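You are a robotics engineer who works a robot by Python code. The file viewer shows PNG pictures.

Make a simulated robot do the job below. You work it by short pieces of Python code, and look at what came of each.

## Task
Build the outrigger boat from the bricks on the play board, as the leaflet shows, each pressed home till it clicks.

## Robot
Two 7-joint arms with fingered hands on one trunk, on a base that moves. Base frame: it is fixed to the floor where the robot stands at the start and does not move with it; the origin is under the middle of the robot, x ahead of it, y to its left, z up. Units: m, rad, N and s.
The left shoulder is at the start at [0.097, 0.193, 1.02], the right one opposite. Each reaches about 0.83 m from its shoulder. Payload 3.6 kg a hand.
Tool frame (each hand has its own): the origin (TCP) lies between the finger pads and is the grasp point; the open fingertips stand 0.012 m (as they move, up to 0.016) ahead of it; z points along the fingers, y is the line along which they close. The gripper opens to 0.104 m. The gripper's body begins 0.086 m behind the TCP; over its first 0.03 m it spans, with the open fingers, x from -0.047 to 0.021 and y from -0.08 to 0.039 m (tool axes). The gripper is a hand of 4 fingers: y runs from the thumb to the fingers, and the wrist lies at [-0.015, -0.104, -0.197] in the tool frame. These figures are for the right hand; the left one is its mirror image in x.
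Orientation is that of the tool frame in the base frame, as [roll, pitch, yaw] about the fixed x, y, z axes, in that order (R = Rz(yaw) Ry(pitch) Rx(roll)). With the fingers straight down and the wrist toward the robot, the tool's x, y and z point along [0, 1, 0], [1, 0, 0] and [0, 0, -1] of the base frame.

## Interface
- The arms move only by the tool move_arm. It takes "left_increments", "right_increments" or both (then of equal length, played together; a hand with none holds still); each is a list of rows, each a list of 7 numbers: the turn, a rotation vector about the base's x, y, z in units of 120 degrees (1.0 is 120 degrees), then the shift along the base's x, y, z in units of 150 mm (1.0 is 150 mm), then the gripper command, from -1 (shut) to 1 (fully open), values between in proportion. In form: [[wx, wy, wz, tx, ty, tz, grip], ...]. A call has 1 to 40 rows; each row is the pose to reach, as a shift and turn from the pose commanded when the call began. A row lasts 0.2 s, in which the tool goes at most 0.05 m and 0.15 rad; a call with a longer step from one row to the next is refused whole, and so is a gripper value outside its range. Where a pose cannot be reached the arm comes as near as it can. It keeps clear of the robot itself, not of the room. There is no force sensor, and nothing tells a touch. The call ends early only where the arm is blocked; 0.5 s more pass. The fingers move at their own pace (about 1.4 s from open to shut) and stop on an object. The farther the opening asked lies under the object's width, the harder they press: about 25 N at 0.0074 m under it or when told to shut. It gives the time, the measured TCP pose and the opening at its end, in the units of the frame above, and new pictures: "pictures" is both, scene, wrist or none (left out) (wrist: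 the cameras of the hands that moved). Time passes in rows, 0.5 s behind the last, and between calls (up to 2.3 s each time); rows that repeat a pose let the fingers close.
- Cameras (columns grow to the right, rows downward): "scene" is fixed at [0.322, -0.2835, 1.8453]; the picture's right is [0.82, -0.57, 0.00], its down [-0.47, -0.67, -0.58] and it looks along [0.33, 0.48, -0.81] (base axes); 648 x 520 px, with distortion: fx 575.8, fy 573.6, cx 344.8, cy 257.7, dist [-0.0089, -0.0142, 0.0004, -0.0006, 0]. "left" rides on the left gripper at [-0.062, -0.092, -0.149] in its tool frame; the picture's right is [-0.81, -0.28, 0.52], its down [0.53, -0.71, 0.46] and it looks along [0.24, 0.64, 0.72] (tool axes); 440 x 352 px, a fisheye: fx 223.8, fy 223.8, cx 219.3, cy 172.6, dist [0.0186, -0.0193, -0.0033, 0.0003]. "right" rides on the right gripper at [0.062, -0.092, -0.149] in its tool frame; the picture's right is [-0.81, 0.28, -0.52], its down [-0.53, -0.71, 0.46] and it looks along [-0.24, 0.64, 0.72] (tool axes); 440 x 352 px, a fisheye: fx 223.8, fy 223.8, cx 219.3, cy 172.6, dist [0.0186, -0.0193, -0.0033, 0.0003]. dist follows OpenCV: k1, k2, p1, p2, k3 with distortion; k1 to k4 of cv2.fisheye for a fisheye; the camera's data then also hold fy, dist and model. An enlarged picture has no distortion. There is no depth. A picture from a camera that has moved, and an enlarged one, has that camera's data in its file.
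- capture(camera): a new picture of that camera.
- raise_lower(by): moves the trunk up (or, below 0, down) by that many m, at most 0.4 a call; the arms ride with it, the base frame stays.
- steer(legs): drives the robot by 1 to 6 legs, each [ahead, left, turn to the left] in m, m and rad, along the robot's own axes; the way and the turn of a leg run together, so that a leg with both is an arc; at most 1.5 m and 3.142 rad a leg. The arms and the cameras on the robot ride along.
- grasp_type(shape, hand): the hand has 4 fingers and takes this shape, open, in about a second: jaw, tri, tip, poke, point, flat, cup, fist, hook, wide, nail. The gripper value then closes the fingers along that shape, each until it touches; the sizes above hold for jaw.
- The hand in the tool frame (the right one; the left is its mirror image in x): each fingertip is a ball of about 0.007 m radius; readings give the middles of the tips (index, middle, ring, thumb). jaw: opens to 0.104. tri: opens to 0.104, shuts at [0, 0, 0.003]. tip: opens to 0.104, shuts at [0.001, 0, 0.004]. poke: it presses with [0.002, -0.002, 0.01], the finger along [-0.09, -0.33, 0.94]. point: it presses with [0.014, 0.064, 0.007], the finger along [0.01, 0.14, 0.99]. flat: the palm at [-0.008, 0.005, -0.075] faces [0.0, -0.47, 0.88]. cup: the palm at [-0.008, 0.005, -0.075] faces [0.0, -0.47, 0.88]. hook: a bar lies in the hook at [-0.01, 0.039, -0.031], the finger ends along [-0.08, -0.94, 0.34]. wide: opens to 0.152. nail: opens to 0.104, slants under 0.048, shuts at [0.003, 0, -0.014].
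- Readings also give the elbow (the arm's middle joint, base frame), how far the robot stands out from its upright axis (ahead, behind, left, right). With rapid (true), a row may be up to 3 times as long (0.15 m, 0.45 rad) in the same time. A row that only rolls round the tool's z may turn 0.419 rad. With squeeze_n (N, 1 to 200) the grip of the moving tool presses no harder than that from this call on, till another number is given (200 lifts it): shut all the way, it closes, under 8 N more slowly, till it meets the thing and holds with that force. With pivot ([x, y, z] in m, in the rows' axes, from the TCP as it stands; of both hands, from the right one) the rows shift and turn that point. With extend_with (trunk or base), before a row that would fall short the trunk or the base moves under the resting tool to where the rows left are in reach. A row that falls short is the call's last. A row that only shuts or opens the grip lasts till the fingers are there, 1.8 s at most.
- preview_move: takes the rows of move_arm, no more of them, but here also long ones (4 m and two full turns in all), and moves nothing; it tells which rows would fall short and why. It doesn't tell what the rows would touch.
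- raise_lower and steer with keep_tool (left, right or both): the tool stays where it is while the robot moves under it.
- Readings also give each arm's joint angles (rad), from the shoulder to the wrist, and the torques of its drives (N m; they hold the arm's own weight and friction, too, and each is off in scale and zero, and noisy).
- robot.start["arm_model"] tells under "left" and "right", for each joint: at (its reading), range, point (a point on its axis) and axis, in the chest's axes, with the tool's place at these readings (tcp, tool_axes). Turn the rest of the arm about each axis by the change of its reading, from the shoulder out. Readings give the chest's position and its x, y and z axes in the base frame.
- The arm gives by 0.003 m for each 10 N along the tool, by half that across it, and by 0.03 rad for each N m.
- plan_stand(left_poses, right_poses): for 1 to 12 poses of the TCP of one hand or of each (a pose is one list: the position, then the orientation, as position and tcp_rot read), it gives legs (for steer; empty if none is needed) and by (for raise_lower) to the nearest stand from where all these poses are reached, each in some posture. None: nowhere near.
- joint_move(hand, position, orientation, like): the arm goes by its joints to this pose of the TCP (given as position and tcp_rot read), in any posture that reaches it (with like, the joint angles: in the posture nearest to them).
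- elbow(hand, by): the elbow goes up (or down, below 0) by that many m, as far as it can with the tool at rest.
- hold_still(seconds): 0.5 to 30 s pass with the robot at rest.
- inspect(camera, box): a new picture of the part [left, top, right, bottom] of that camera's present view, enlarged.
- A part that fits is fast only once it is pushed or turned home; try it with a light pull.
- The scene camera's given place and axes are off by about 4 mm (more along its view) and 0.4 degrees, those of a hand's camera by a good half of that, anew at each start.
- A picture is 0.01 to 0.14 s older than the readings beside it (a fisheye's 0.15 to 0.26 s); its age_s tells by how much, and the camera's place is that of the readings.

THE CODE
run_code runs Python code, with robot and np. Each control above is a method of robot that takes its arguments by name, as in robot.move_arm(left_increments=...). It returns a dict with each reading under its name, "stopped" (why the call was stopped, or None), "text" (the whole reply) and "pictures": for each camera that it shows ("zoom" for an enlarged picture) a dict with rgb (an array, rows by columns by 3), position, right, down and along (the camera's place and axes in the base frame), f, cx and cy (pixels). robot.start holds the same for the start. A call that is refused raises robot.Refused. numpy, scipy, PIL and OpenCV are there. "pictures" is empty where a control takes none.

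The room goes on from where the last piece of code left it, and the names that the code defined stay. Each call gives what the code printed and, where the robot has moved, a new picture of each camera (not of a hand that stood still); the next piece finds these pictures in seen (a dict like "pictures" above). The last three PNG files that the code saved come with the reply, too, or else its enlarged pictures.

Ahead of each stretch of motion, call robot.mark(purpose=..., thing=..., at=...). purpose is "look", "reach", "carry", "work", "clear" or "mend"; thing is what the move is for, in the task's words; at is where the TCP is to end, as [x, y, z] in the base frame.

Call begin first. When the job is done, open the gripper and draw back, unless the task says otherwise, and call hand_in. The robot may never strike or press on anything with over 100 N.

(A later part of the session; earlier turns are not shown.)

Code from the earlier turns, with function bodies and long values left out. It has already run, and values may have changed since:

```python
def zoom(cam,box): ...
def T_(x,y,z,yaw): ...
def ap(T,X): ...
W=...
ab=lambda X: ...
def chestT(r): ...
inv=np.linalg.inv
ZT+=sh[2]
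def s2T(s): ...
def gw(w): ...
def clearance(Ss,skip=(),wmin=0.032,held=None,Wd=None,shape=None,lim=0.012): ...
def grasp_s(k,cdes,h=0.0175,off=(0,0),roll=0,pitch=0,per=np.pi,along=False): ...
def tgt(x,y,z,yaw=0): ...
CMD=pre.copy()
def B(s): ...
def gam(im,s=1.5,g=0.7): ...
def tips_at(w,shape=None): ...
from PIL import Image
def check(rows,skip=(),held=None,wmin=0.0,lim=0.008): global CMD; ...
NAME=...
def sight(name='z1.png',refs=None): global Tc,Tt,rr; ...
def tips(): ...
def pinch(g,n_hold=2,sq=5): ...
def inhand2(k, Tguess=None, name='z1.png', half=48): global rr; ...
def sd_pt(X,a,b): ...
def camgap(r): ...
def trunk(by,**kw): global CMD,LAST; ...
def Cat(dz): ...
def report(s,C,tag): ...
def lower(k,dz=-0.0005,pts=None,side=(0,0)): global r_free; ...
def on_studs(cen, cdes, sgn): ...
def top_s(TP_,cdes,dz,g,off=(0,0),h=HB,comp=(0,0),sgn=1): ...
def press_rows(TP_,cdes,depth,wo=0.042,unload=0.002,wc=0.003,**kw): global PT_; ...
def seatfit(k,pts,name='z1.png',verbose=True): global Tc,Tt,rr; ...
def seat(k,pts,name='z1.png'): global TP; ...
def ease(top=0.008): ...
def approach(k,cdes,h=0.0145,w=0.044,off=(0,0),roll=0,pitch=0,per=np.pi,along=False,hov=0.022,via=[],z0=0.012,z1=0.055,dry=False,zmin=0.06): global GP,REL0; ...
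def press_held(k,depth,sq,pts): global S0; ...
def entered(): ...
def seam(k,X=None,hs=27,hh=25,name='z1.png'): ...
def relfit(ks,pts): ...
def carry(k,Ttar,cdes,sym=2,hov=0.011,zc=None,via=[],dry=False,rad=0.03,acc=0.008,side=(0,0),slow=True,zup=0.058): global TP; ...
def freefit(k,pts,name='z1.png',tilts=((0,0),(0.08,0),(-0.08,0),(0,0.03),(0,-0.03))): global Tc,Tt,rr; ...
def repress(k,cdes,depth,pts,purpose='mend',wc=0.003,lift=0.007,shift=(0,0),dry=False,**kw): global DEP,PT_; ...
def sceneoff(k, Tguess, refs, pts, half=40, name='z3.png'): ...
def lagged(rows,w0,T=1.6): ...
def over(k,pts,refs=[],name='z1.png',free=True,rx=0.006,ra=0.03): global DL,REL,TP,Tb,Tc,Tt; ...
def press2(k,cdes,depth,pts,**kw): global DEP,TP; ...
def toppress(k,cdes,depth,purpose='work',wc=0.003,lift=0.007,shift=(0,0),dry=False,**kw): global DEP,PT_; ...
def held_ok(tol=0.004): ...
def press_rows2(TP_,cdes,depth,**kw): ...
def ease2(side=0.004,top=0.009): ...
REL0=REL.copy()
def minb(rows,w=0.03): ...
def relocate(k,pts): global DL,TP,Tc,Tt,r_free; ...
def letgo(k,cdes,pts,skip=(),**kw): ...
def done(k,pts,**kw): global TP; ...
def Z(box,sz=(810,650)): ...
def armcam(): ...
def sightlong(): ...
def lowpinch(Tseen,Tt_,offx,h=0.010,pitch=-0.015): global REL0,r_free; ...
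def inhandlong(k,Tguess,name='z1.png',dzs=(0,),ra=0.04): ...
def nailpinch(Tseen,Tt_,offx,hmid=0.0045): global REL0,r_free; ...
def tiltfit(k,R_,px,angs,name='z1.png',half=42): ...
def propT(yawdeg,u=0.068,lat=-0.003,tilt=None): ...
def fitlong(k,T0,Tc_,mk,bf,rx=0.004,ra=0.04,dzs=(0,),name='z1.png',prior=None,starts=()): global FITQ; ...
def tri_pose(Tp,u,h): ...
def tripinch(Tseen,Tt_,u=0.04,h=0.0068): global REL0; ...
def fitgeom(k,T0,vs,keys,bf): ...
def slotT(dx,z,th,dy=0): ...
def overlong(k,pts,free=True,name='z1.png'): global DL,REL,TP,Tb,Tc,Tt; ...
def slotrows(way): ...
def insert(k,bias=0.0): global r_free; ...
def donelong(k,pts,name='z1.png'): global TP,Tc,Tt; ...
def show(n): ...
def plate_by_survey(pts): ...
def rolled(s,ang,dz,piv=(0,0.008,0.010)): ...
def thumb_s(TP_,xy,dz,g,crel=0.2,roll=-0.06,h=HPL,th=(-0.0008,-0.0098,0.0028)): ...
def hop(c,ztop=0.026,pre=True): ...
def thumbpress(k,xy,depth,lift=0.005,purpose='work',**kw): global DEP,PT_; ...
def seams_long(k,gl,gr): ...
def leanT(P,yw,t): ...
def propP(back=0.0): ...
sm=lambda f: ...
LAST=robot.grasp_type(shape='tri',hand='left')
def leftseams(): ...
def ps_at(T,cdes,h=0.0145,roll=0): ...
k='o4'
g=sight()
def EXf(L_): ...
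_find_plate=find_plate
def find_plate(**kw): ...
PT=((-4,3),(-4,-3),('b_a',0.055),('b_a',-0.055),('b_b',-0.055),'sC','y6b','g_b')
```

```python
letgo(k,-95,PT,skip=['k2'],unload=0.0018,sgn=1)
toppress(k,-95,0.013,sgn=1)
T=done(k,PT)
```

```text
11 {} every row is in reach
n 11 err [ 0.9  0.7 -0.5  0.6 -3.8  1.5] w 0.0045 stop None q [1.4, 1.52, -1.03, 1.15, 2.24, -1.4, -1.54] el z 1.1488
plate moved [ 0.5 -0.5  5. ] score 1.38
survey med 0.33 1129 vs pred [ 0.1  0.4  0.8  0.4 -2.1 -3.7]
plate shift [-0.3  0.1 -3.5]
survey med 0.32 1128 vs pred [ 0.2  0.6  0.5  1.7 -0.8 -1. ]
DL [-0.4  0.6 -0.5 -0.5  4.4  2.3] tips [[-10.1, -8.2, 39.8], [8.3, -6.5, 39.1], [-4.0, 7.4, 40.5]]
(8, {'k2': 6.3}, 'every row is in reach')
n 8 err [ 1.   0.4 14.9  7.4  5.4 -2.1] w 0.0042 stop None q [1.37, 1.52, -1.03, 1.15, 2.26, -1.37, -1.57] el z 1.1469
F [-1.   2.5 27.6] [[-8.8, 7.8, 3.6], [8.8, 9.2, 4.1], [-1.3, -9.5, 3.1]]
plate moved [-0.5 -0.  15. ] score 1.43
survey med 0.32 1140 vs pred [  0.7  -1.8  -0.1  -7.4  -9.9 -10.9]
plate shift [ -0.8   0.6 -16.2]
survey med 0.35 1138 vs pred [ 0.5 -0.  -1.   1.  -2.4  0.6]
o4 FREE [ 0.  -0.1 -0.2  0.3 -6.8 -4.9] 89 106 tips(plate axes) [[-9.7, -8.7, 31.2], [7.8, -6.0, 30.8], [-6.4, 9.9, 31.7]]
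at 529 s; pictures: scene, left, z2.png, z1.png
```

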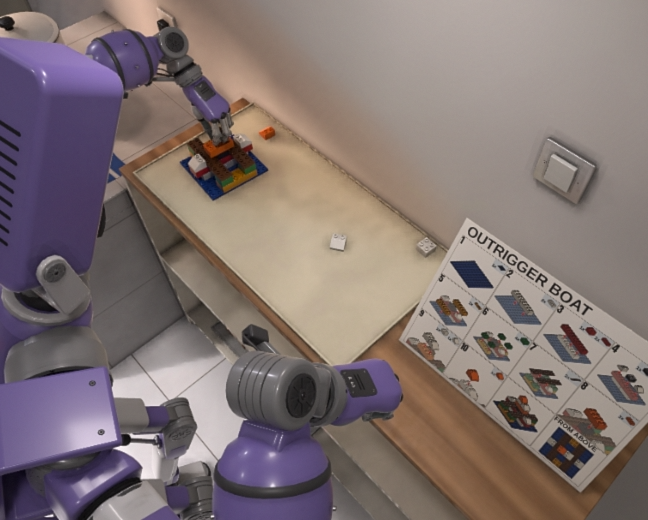

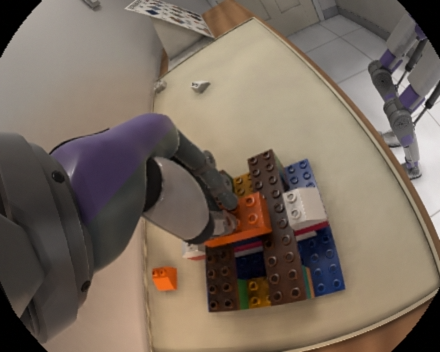

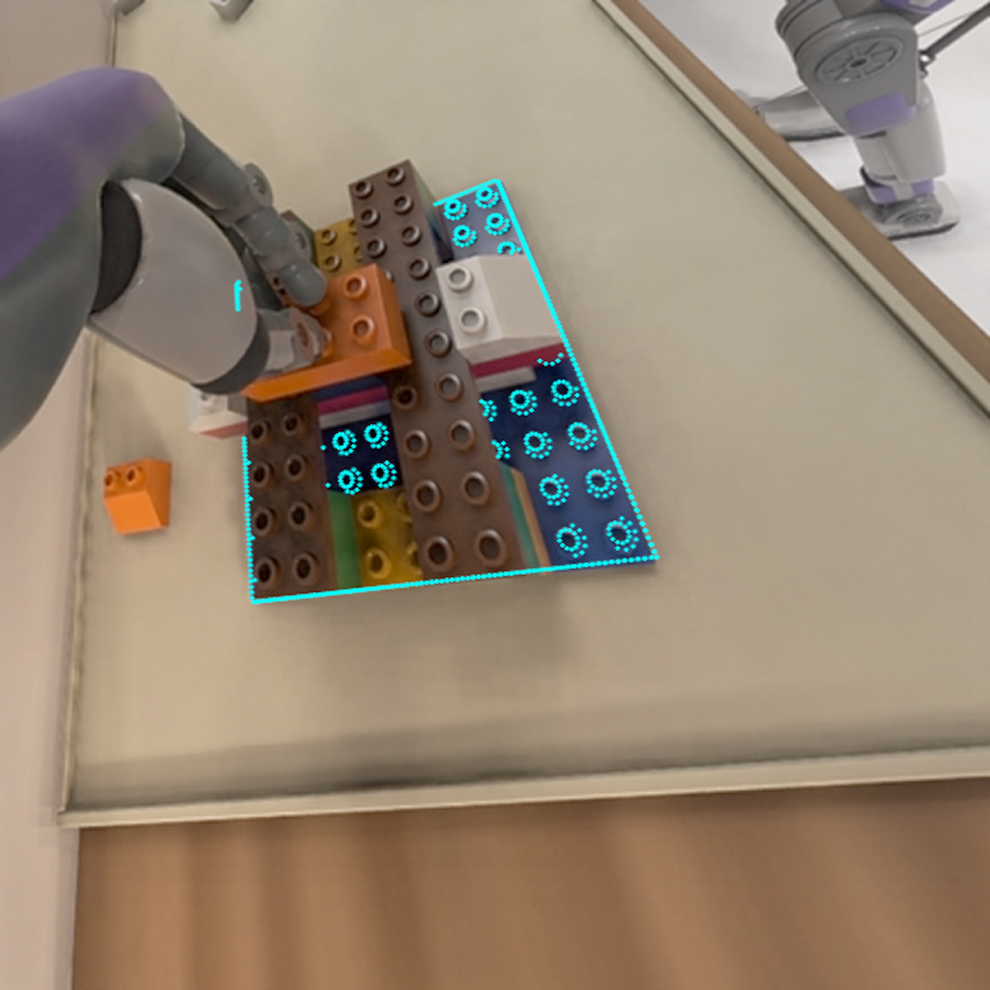

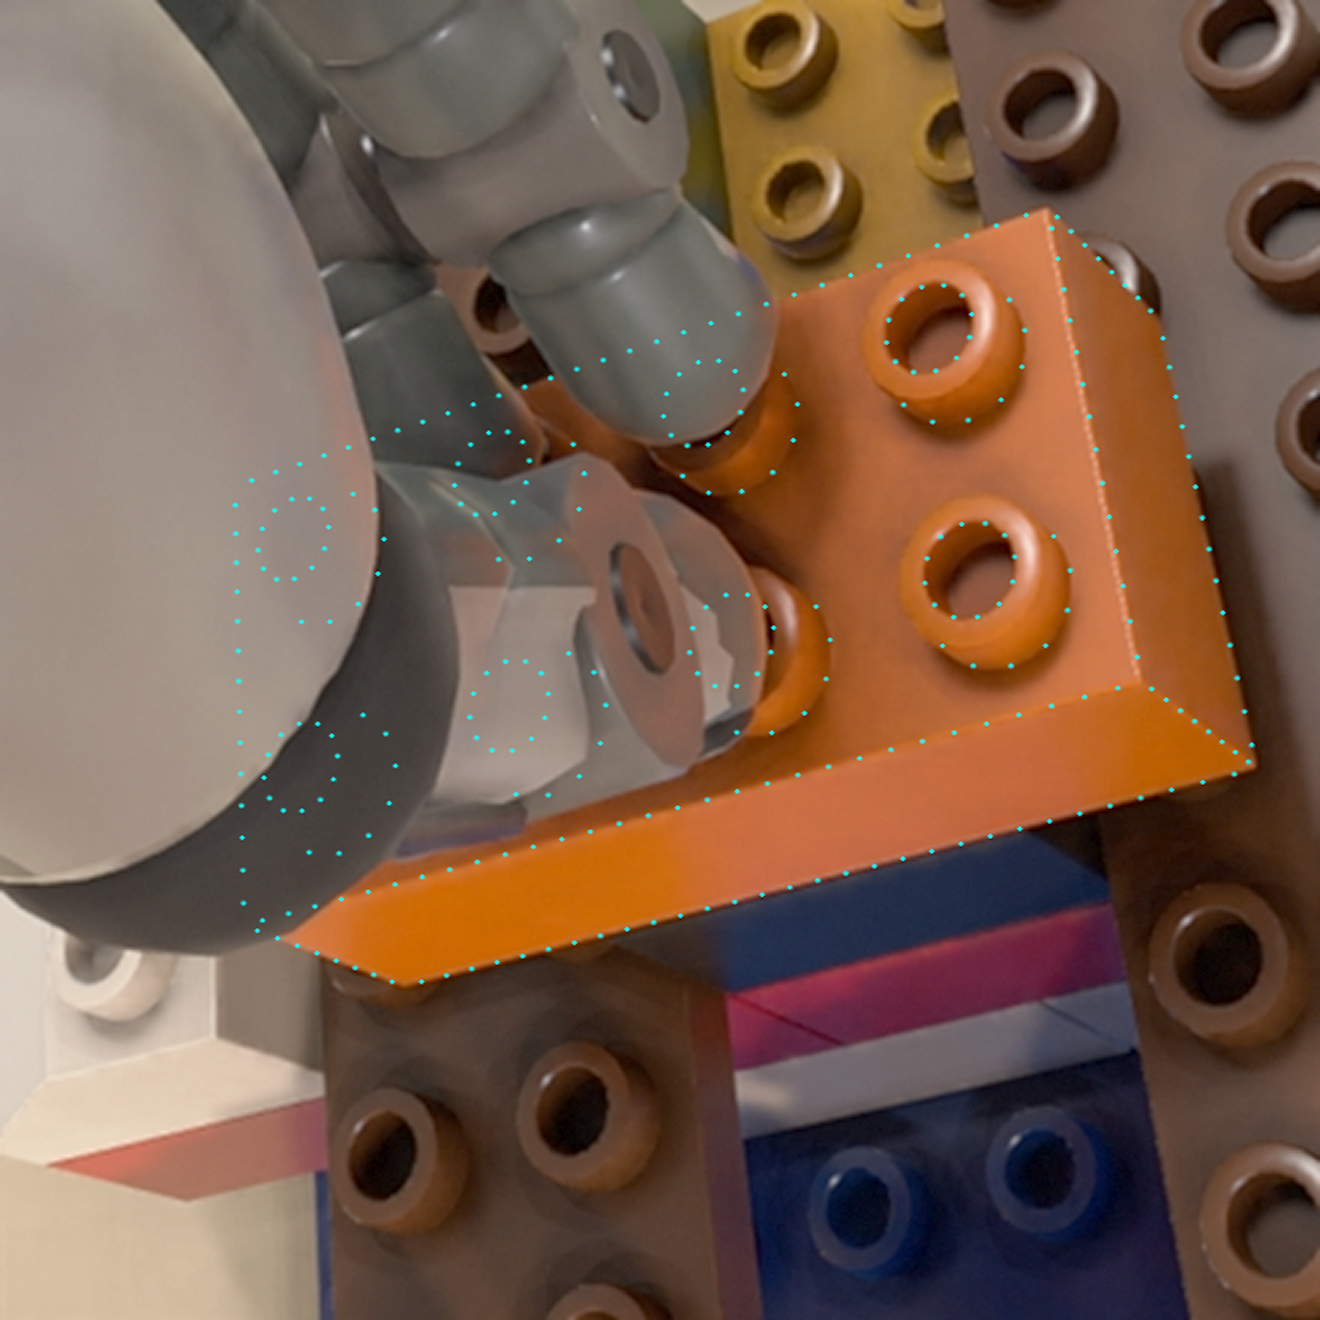

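```python
ease(top=0.012); TP=W[k].copy(); T=freefit(k,PT,name=None); seam(k,X=W[k][:3,3]+W['plate'][:3,:3]@[0,-0.0,0.002],hs=22,hh=25)
ims=[]
for box in([398,300,478,380],[430,345,510,425],[540,385,648,485],[470,370,560,450]):
    p=zoom('scene',box); ims.append(np.array(Image.fromarray(gam(p['rgb'])).resize((760,700),Image.LANCZOS)))
Image.fromarray(np.vstack([np.hstack(ims[:2]),np.hstack(ims[2:])])).save('z2.png')
```

```text
n 7 err [ 0.5 -0.1  0.8 -1.6 -1.6 -2.1] w 0.0029 stop None q [1.39, 1.53, -1.01, 1.16, 2.25, -1.4, -1.55] el z 1.1513
[[-8.8, 7.8, 3.6], [9.3, 7.4, 4.0], [-0.1, -9.8, 3.3]]
plate moved [ 0.5  1.  10. ] score 1.39
survey med 0.35 1156 vs pred [ 1.3 -0.   1.3 -4.  -5.3 -6.7]
plate shift [ 0.3 -0.4 -9.3]
plate [[0.7507 0.6095]] -4.8
survey med 0.35 1157 vs pred [ 0.7  0.4  1.4  0.1 -2.   0.6]
o4 FREE [ 0.1 -0.1  0.  -1.2 -5.9 -4.8] 114 134 tips(plate axes) [[-9.9, -9.4, 42.1], [7.7, -5.0, 41.7], [-5.4, 9.7, 42.3]]
at 531 s; pictures: scene, left, z1.png, z2.png
```

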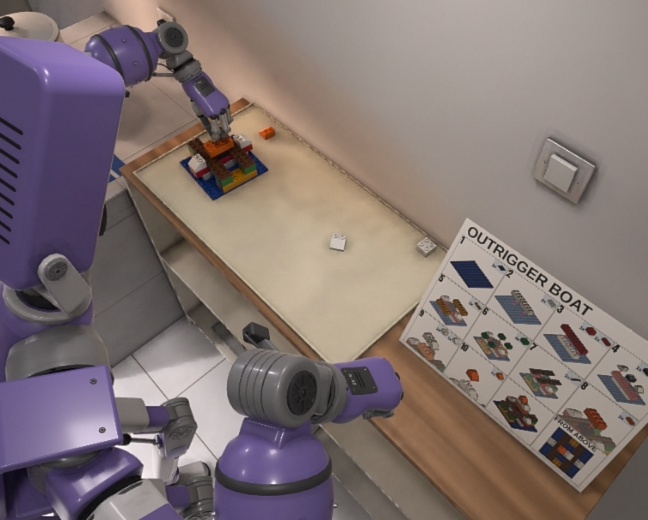

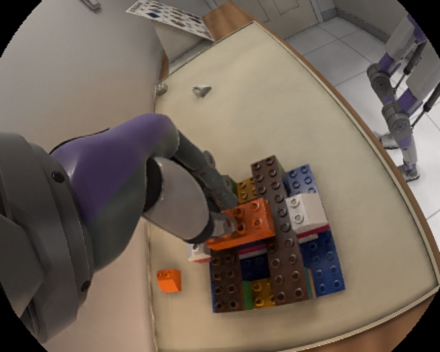

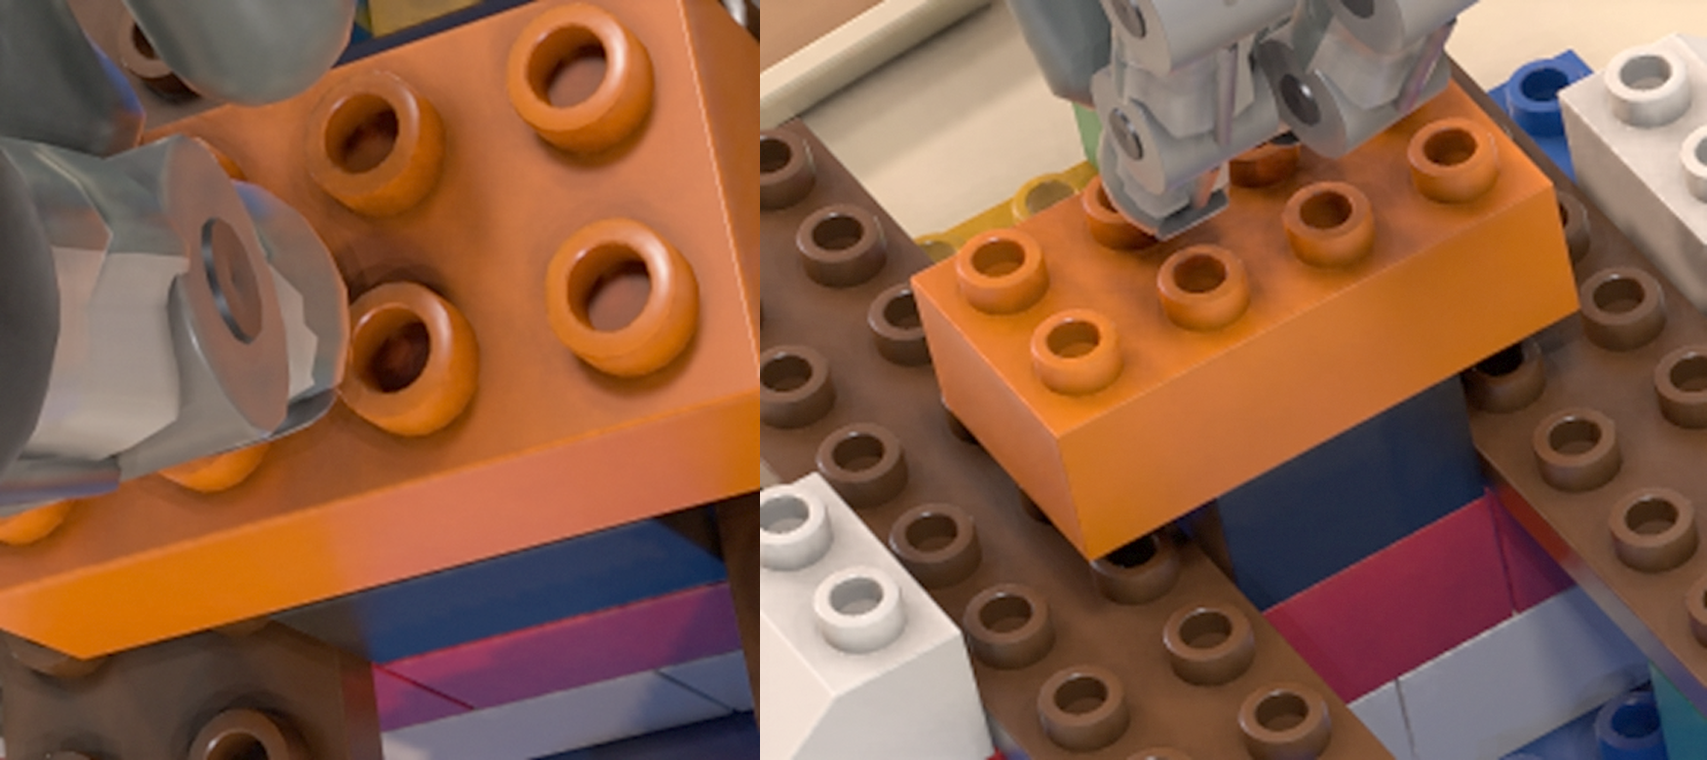

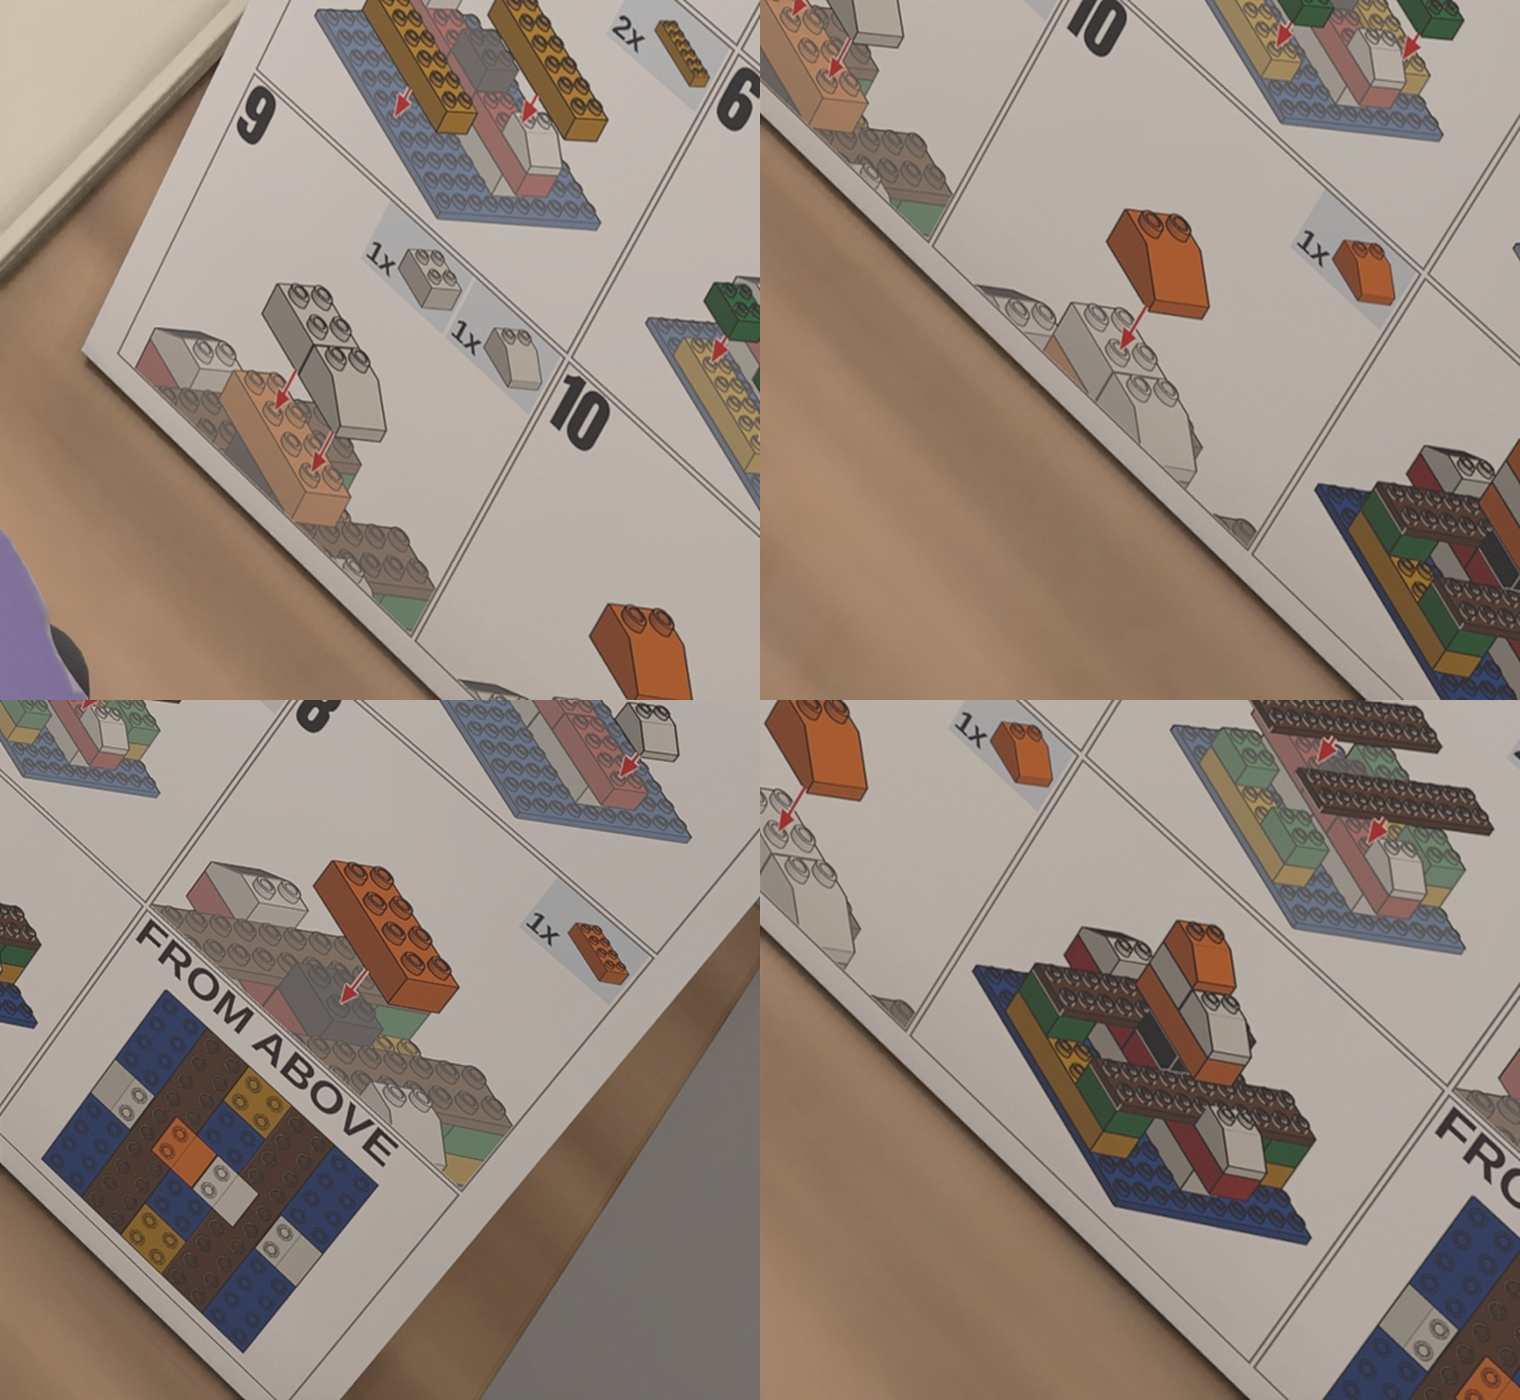

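```python
for ro in(0.3,0.38,0.45):
    gm=grasp_s('w2',-94,0.0155,roll=ro,per=np.pi/2)
    print(ro,clearance([np.r_[gm,gw(0.044)]],lim=0.03),(ap(inv(W['w2'])@s2T(gm),np.array(tips_at(0.03)))*1e3).round(1)[[0,1,3]].tolist(),minb([B(np.r_[gm,0])],0.044))
C=chestT(LAST); Ch=T_(0,0,0.06,0)@C
for ro in(0,0.2,-0.2):
    for nm,s in(('sO pick',grasp_s('sO',-5,0.0128,roll=ro)),('sO pl85 L5',ps_at(tgt(1,0,5),85,h=0.035,roll=ro)),('sB pl85 L4',ps_at(tgt(1,0,4),85,h=0.035,roll=ro))):
        report(B(np.r_[s,0]),C,'%s roll %.1f now'%(nm,ro))
report(B(np.r_[ps_at(tgt(1,0,5),85,h=0.035),0]),Ch,'sO +6cm')
report(B(np.r_[ps_at(tgt(-1,0,5),-95,h=0.035),0]),C,'sO pl-95')
print(np.round(LAST['left_joint angles'],2))
```

```text
0.3 {'wall': 6.9, 'w2': 5.8} [[-6.8, -22.0, 10.3], [9.6, -22.0, 14.9], [1.4, 22.0, 13.3]] [0.032]
0.38 {'wall': 13.3, 'w2': 5.8} [[-6.3, -22.0, 9.7], [9.6, -22.0, 15.7], [1.6, 22.0, 13.4]] [0.032]
0.45 {'wall': 13.4, 'w2': 5.8} [[-5.9, -22.0, 9.3], [9.6, -22.0, 16.4], [1.7, 22.0, 13.6]] [0.033]
sO pick roll 0.0 now el 0.99 q1 1.0 mg 0.87 gap 0.089 | el 1.04 q1 1.1 mg 0.91 gap 0.092 | el 1.09 q1 1.4 mg 0.91 gap 0.092 | el 1.15 q1 2.2 mg 0.19 gap 0.092
sO pl85 L5 roll 0.0 now el 1.14 q1 1.7 mg 0.10 gap 0.092 | el 1.18 q1 2.4 mg 0.21 gap 0.092 | el 1.19 q1 2.6 mg 0.25 gap 0.092 | el 1.33 q1 -0.1 mg 0.22 gap 0.092
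sB pl85 L4 roll 0.0 now el 1.13 q1 1.5 mg 0.12 gap 0.092 | el 1.15 q1 1.9 mg 0.18 gap 0.092 | el 1.17 q1 2.2 mg 0.23 gap 0.092 | el 1.33 q1 -0.1 mg 0.17 gap 0.092
sO pick roll 0.2 now el 0.98 q1 1.0 mg 0.88 gap 0.091 | el 1.03 q1 1.0 mg 1.06 gap 0.092 | el 1.10 q1 1.5 mg 1.07 gap 0.092 | el 1.21 q1 -0.7 mg 0.09 gap 0.092
sO pl85 L5 roll 0.2 now el 1.18 q1 2.3 mg 0.10 gap 0.092 | el 1.19 q1 2.4 mg 0.15 gap 0.092 | el 1.20 q1 2.5 mg 0.20 gap 0.092 | el 1.32 q1 -0.2 mg 0.09 gap 0.092
sB pl85 L4 roll 0.2 now el 1.14 q1 1.9 mg 0.06 gap 0.092 | el 1.14 q1 1.9 mg 0.06 gap 0.092 | el 1.20 q1 2.5 mg 0.25 gap 0.092 | el 1.26 q1 -0.3 mg 0.41 gap 0.092
sO pick roll -0.2 now el 1.02 q1 1.2 mg 0.66 gap 0.087 | el 1.05 q1 1.2 mg 0.66 gap 0.090 | el 1.09 q1 1.4 mg 0.66 gap 0.091 | el 1.13 q1 2.0 mg 0.10 gap 0.091
sO pl85 L5 roll -0.2 now el 1.09 q1 0.7 mg 0.08 gap 0.092 | el 1.14 q1 1.3 mg 0.22 gap 0.092 | el 1.16 q1 2.0 mg 0.26 gap 0.092 | el 1.34 q1 0.0 mg 0.21 gap 0.092
sB pl85 L4 roll -0.2 now el 1.09 q1 0.7 mg 0.14 gap 0.092 | el 1.09 q1 0.7 mg 0.14 gap 0.092 | el 1.14 q1 1.2 mg 0.26 gap 0.092 | el 1.15 q1 1.7 mg 0.30 gap 0.092
sO +6cm el 1.13 q1 1.0 mg 0.07 gap 0.092 | el 1.18 q1 1.4 mg 0.20 gap 0.092 | el 1.21 q1 2.0 mg 0.31 gap 0.092 | el 1.32 q1 -0.3 mg 0.45 gap 0.092
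sO pl-95 el 1.08 q1 0.9 mg 0.09 gap 0.031 | el 1.15 q1 1.4 mg 0.37 gap 0.050 | el 1.16 q1 2.2 mg 0.43 gap 0.054 | el 1.23 q1 -0.0 mg 0.12 gap 0.070
[ 1.39  1.53 -1.01  1.16  2.25 -1.4  -1.55]
at 531 s; pictures: none, as the robot has not moved
```

```python
k='w2'
rows=approach(k,-94,h=0.0150,roll=0.4,per=np.pi/2,z0=0.008,z1=0.06,dry=True); print(min(minb(rows,0.044)))
approach(k,-94,h=0.0150,roll=0.4,per=np.pi/2,z0=0.008,z1=0.06); print('camgap',camgap(LAST).round(3),tips())
g=sight()
```

```text
c -94 21 {'w2': 5.8} every row is in reach
0.032
c -94 21 {'w2': 5.8} every row is in reach
n 20 err [ 0.2 -0.1 -0.4  2.2 -0.2 -3.6] w 0.0408 stop None q [1.81, 0.08, -1.03, 0.19, 1.63, -0.9, -1.6] el z 1.0948
camgap 0.087 [[-9.2, 30.0, 3.8], [8.5, 29.5, 3.6], [0.0, -29.1, 2.9]]
w2 seen vs model [-0.   1.2 -0.3 -1.1 -4.1  4.6] med 0.40 134
grasp vs plan [-0.1  1.2 -0.3  4.6  0.  -0. ]
at 535 s; pictures: scene, left, z1.png
```

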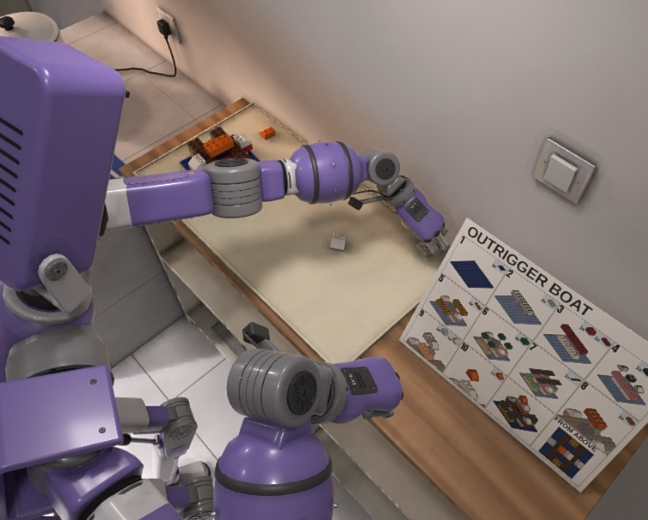

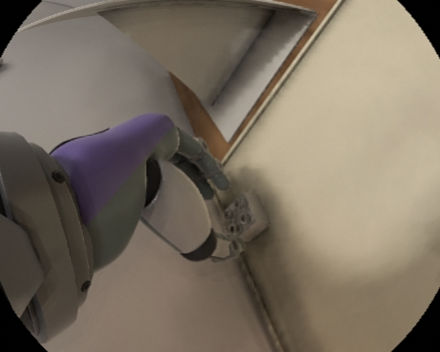

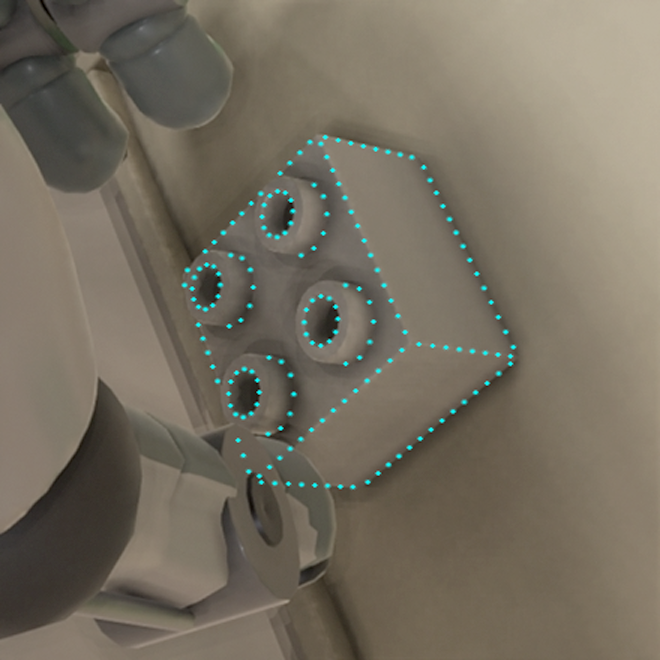

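```python
print(check([np.r_[g,gw(0.044)]]))
pinch(g,n_hold=4); REL=inhand2(k,REL0); print(held_ok(),LAST['left_width'])
rows=carry(k,tgt(1,0,4),-95,sym=4,zup=0.07,zc=0.135,hov=0.011,dry=True)
```

```text
(1, {'w2': 5.1}, 'left hand would fall short: row 1 (row 1: the arm is stretched; short by 0.019 m and 0.0 rad; the last pose is in reach with the trunk moved by -0.05 m; with extend_with the robot looks for a place from which the rows are in reach)')
Traceback (most recent call last):
  File "code260", line 2, in <module>
    pinch(g,n_hold=4); REL=inhand2(k,REL0); print(held_ok(),LAST['left_width'])
    ~~~~~^^^^^^^^^^^^
  File "code99", line 9, in pinch
    t0=LAST['clock']; r=go(rows,squeeze_n=sq); print('took %.1f'%(r['clock']-t0),'tips',tips()); return r
                        ~~^^^^^^^^^^^^^^^^^^^
  File "code55", line 16, in go
    if 'every row is in reach' not in t: raise RuntimeError(t)
                                         ^^^^^^^^^^^^^^^^^^^^^
RuntimeError: left hand would fall short: row 2, 3, 4, 5, 6, 7, 8, 9 (row 2: the arm is stretched; short by 0.007 m and 0.0 rad; the last pose is in reach with the trunk moved by -0.05 m; with extend_with the robot looks for a place from which the rows are in reach)
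left fingertips at the last pose, as now bent (base frame): [[0.895, 0.2, 0.816], [0.911, 0.201, 0.823], [0.9, 0.236, 0.883], [0.898, 0.258, 0.82]]
at 535 s; pictures: scene
```

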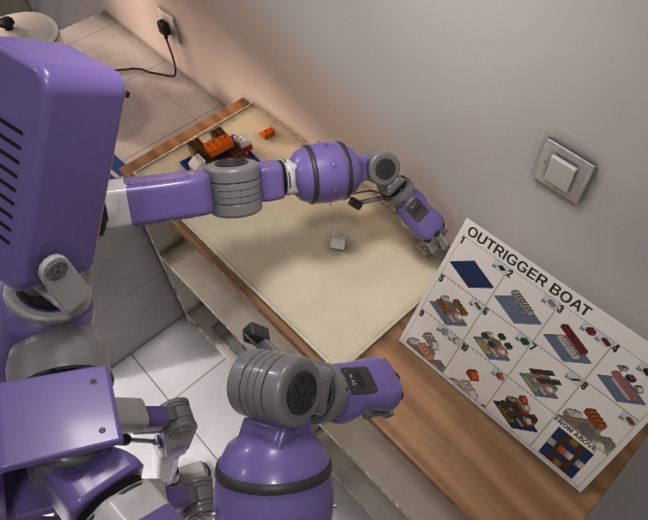

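```python
robot.mark(purpose='reach',thing=NAME[k],at=[float(v) for v in g[:3]])
c0=chestT(LAST)[:3,3].copy(); trunk(-0.017); print('chest moved',((chestT(LAST)[:3,3]-c0)*1e3).round(1),np.round(LAST['left_joint angles'],2))
g=sight(); print(((g-CMD)*1e3).round(1),check([np.r_[g,gw(0.044)]]))
```

```text
left tool moved [ -0.1   0.5 -15.9] right [  0.4   0.5 -18. ] None took 0.9
err [ 0.1  0.4  0.7 -1.8 -1.2 -0.6]
chest moved [  2.6   0.5 -16. ] [ 1.71  0.08 -0.4   0.38  0.96 -1.01 -1.52]
w2 seen vs model [-0.8  2.2 -0.9 -4.6 -7.3 -2.5] med 0.33 120
grasp vs plan [-1.   2.2 -0.9 -2.5 -0.   0. ]
[-1.   2.2 -5.9 -2.5 -0.   0. ] (1, {'w2': 4.0}, 'every row is in reach')
at 536 s; pictures: scene, right, left, z1.png
```

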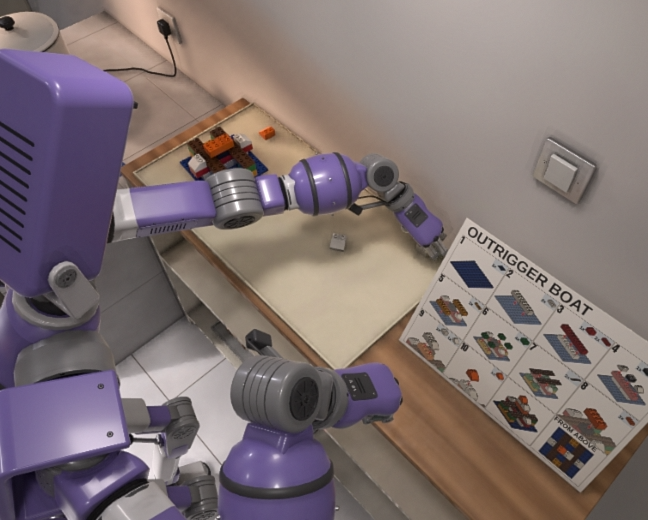

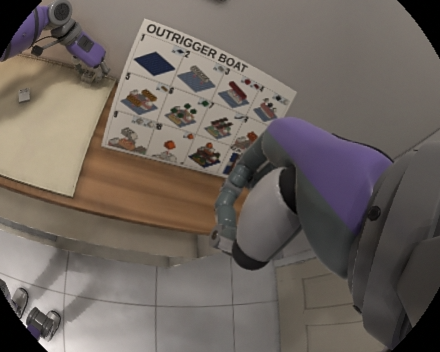

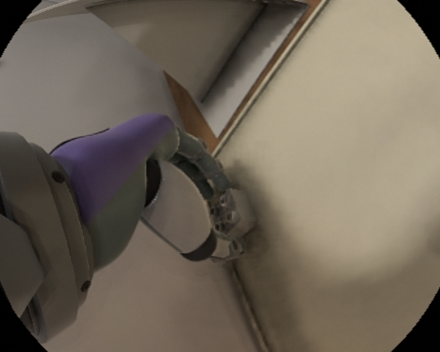

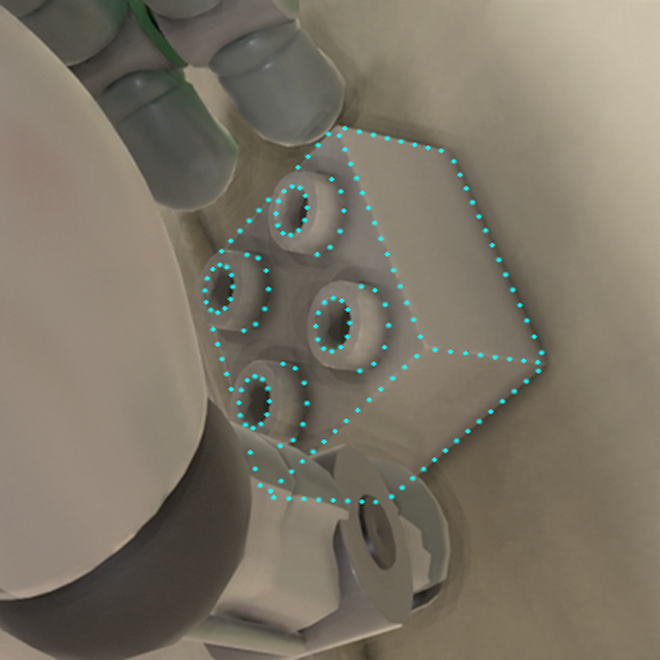

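```python
pinch(g,n_hold=4); REL=inhand2(k,REL0); print(held_ok(),LAST['left_width'])
rows=carry(k,tgt(1,0,4),-95,sym=4,zup=0.07,zc=0.135,hov=0.011,dry=True)
C=chestT(LAST); report(rows[-1],C,'hover'); report(B(np.r_[ps_at(tgt(1,0,4),-85,h=0.045),0]),C,'top')
print([round(float(s[2]-ZT),3) for s in rows]); print([round(float(ab(s[:3])[0][1]),3) for s in rows])
```

```text
n 9 err [-0.   0.8  1.7  1.7  2.8 -0.6] w 0.0284 stop None q [1.7, 0.08, -0.4, 0.39, 0.96, -1.01, -1.52] el z 1.0487
took 2.5 tips [[-8.4, 21.8, 4.5], [7.8, 22.9, 4.3], [0.0, -19.8, 3.2]]
w2 in hand vs guess [ 0.2 -1.7  1.4  3.5  9.9 13.9] med 0.30 71 90 tips [[-6.6, -20.0, 8.2], [8.2, -21.3, 14.8], [1.2, 21.5, 12.6]] z -0.3
True 0.0284
c -95 tilt [410.  -4.] 24 {'o4': 7.5} every row is in reach
hover el 1.14 q1 2.2 mg 0.53 gap 0.081 | el 1.15 q1 1.7 mg 0.46 gap 0.083 | el 1.17 q1 1.2 mg 0.35 gap 0.085 | el 1.21 q1 0.6 mg 0.07 gap 0.089
top el 1.08 q1 1.3 mg 0.09 gap 0.036 | el 1.09 q1 1.3 mg 0.12 gap 0.037 | el 1.12 q1 1.6 mg 0.27 gap 0.046 | el 1.20 q1 -0.3 mg 0.10 gap 0.067
[0.017, 0.022, 0.031, 0.049, 0.069, 0.075, 0.08, 0.086, 0.091, 0.096, 0.102, 0.107, 0.113, 0.118, 0.122, 0.126, 0.129, 0.132, 0.131, 0.123, 0.113, 0.109, 0.109, 0.109]
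[0.092, 0.092, 0.092, 0.092, 0.105, 0.136, 0.174, 0.217, 0.26, 0.303, 0.346, 0.389, 0.432, 0.471, 0.506, 0.537, 0.563, 0.585, 0.602, 0.611, 0.611, 0.611, 0.611, 0.611]
at 538 s; pictures: scene, left, z1.png
```

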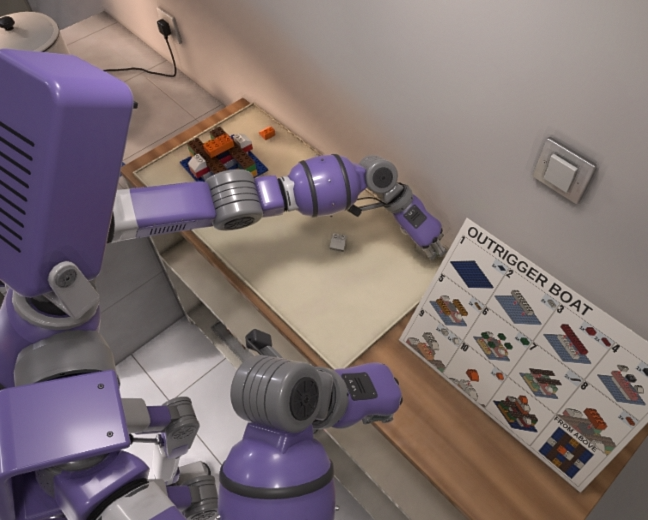

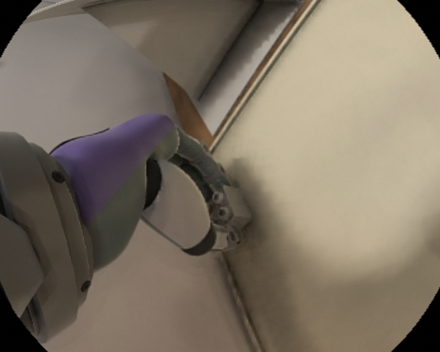

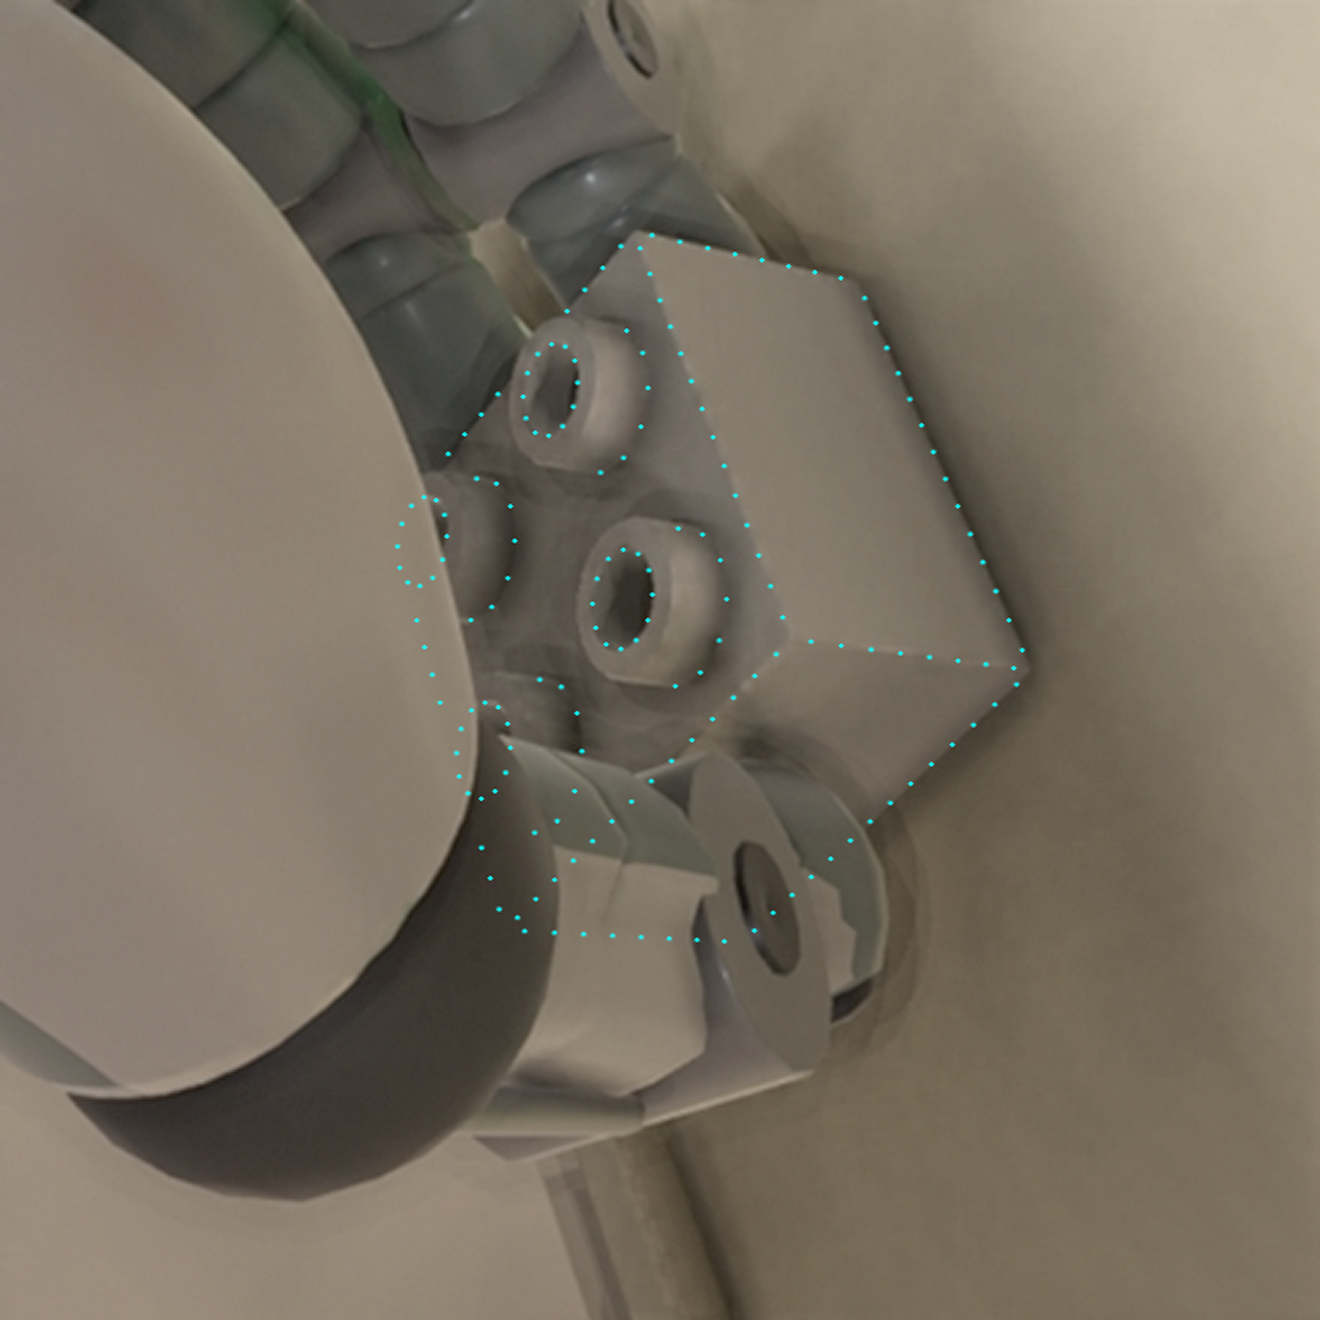

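```python
PT=((-4,3),(-4,-3),('b_a',0.055),('b_a',-0.055),('b_b',0.055),'sC',('o4',0.0))
PT=((-4,3),(-4,-3),('b_a',0.055),('b_a',-0.055),('b_b',0.055),'sC','o4')
carry(k,tgt(1,0,4),-95,sym=4,zup=0.07,zc=0.135,hov=0.011); print('camgap',camgap(LAST).round(3),tips())
over(k,PT)
```

```text
c -95 tilt [410.  -4.] 24 {'o4': 7.5} every row is in reach
n 24 err [ 0.4 -0.  -0.1  4.  -0.1 -0.9] w 0.0278 stop None q [0.61, 1.04, 0.58, 1.33, 1.57, -1.75, -1.76] el z 1.0045
camgap 0.053 [[-8.1, 21.8, 3.6], [7.8, 22.9, 4.3], [-0.6, -20.7, 3.4]]
w2 in hand vs guess [ 0.2  0.4 -0.6 -6.6  8.9 -2.4] med 0.29 80 89 tips [[-6.9, -20.5, 9.5], [7.9, -21.8, 15.3], [0.4, 21.9, 12.8]] z 93.5
plate moved [ -1.   -1.5 -10. ] score 1.16
survey med 0.36 1463 vs pred [0.4 0.2 0.6 8.3 2.1 5.1]
plate shift [1.1 0.8 9.9]
survey med 0.35 1458 vs pred [ 0.2  0.2  0.7  0.4 -0.1 -0.6]
OFF [ 0.5  2.8  9.9 -8.1  8.9  0.1]
at 543 s; pictures: scene, left, z1.png, z2.png
```

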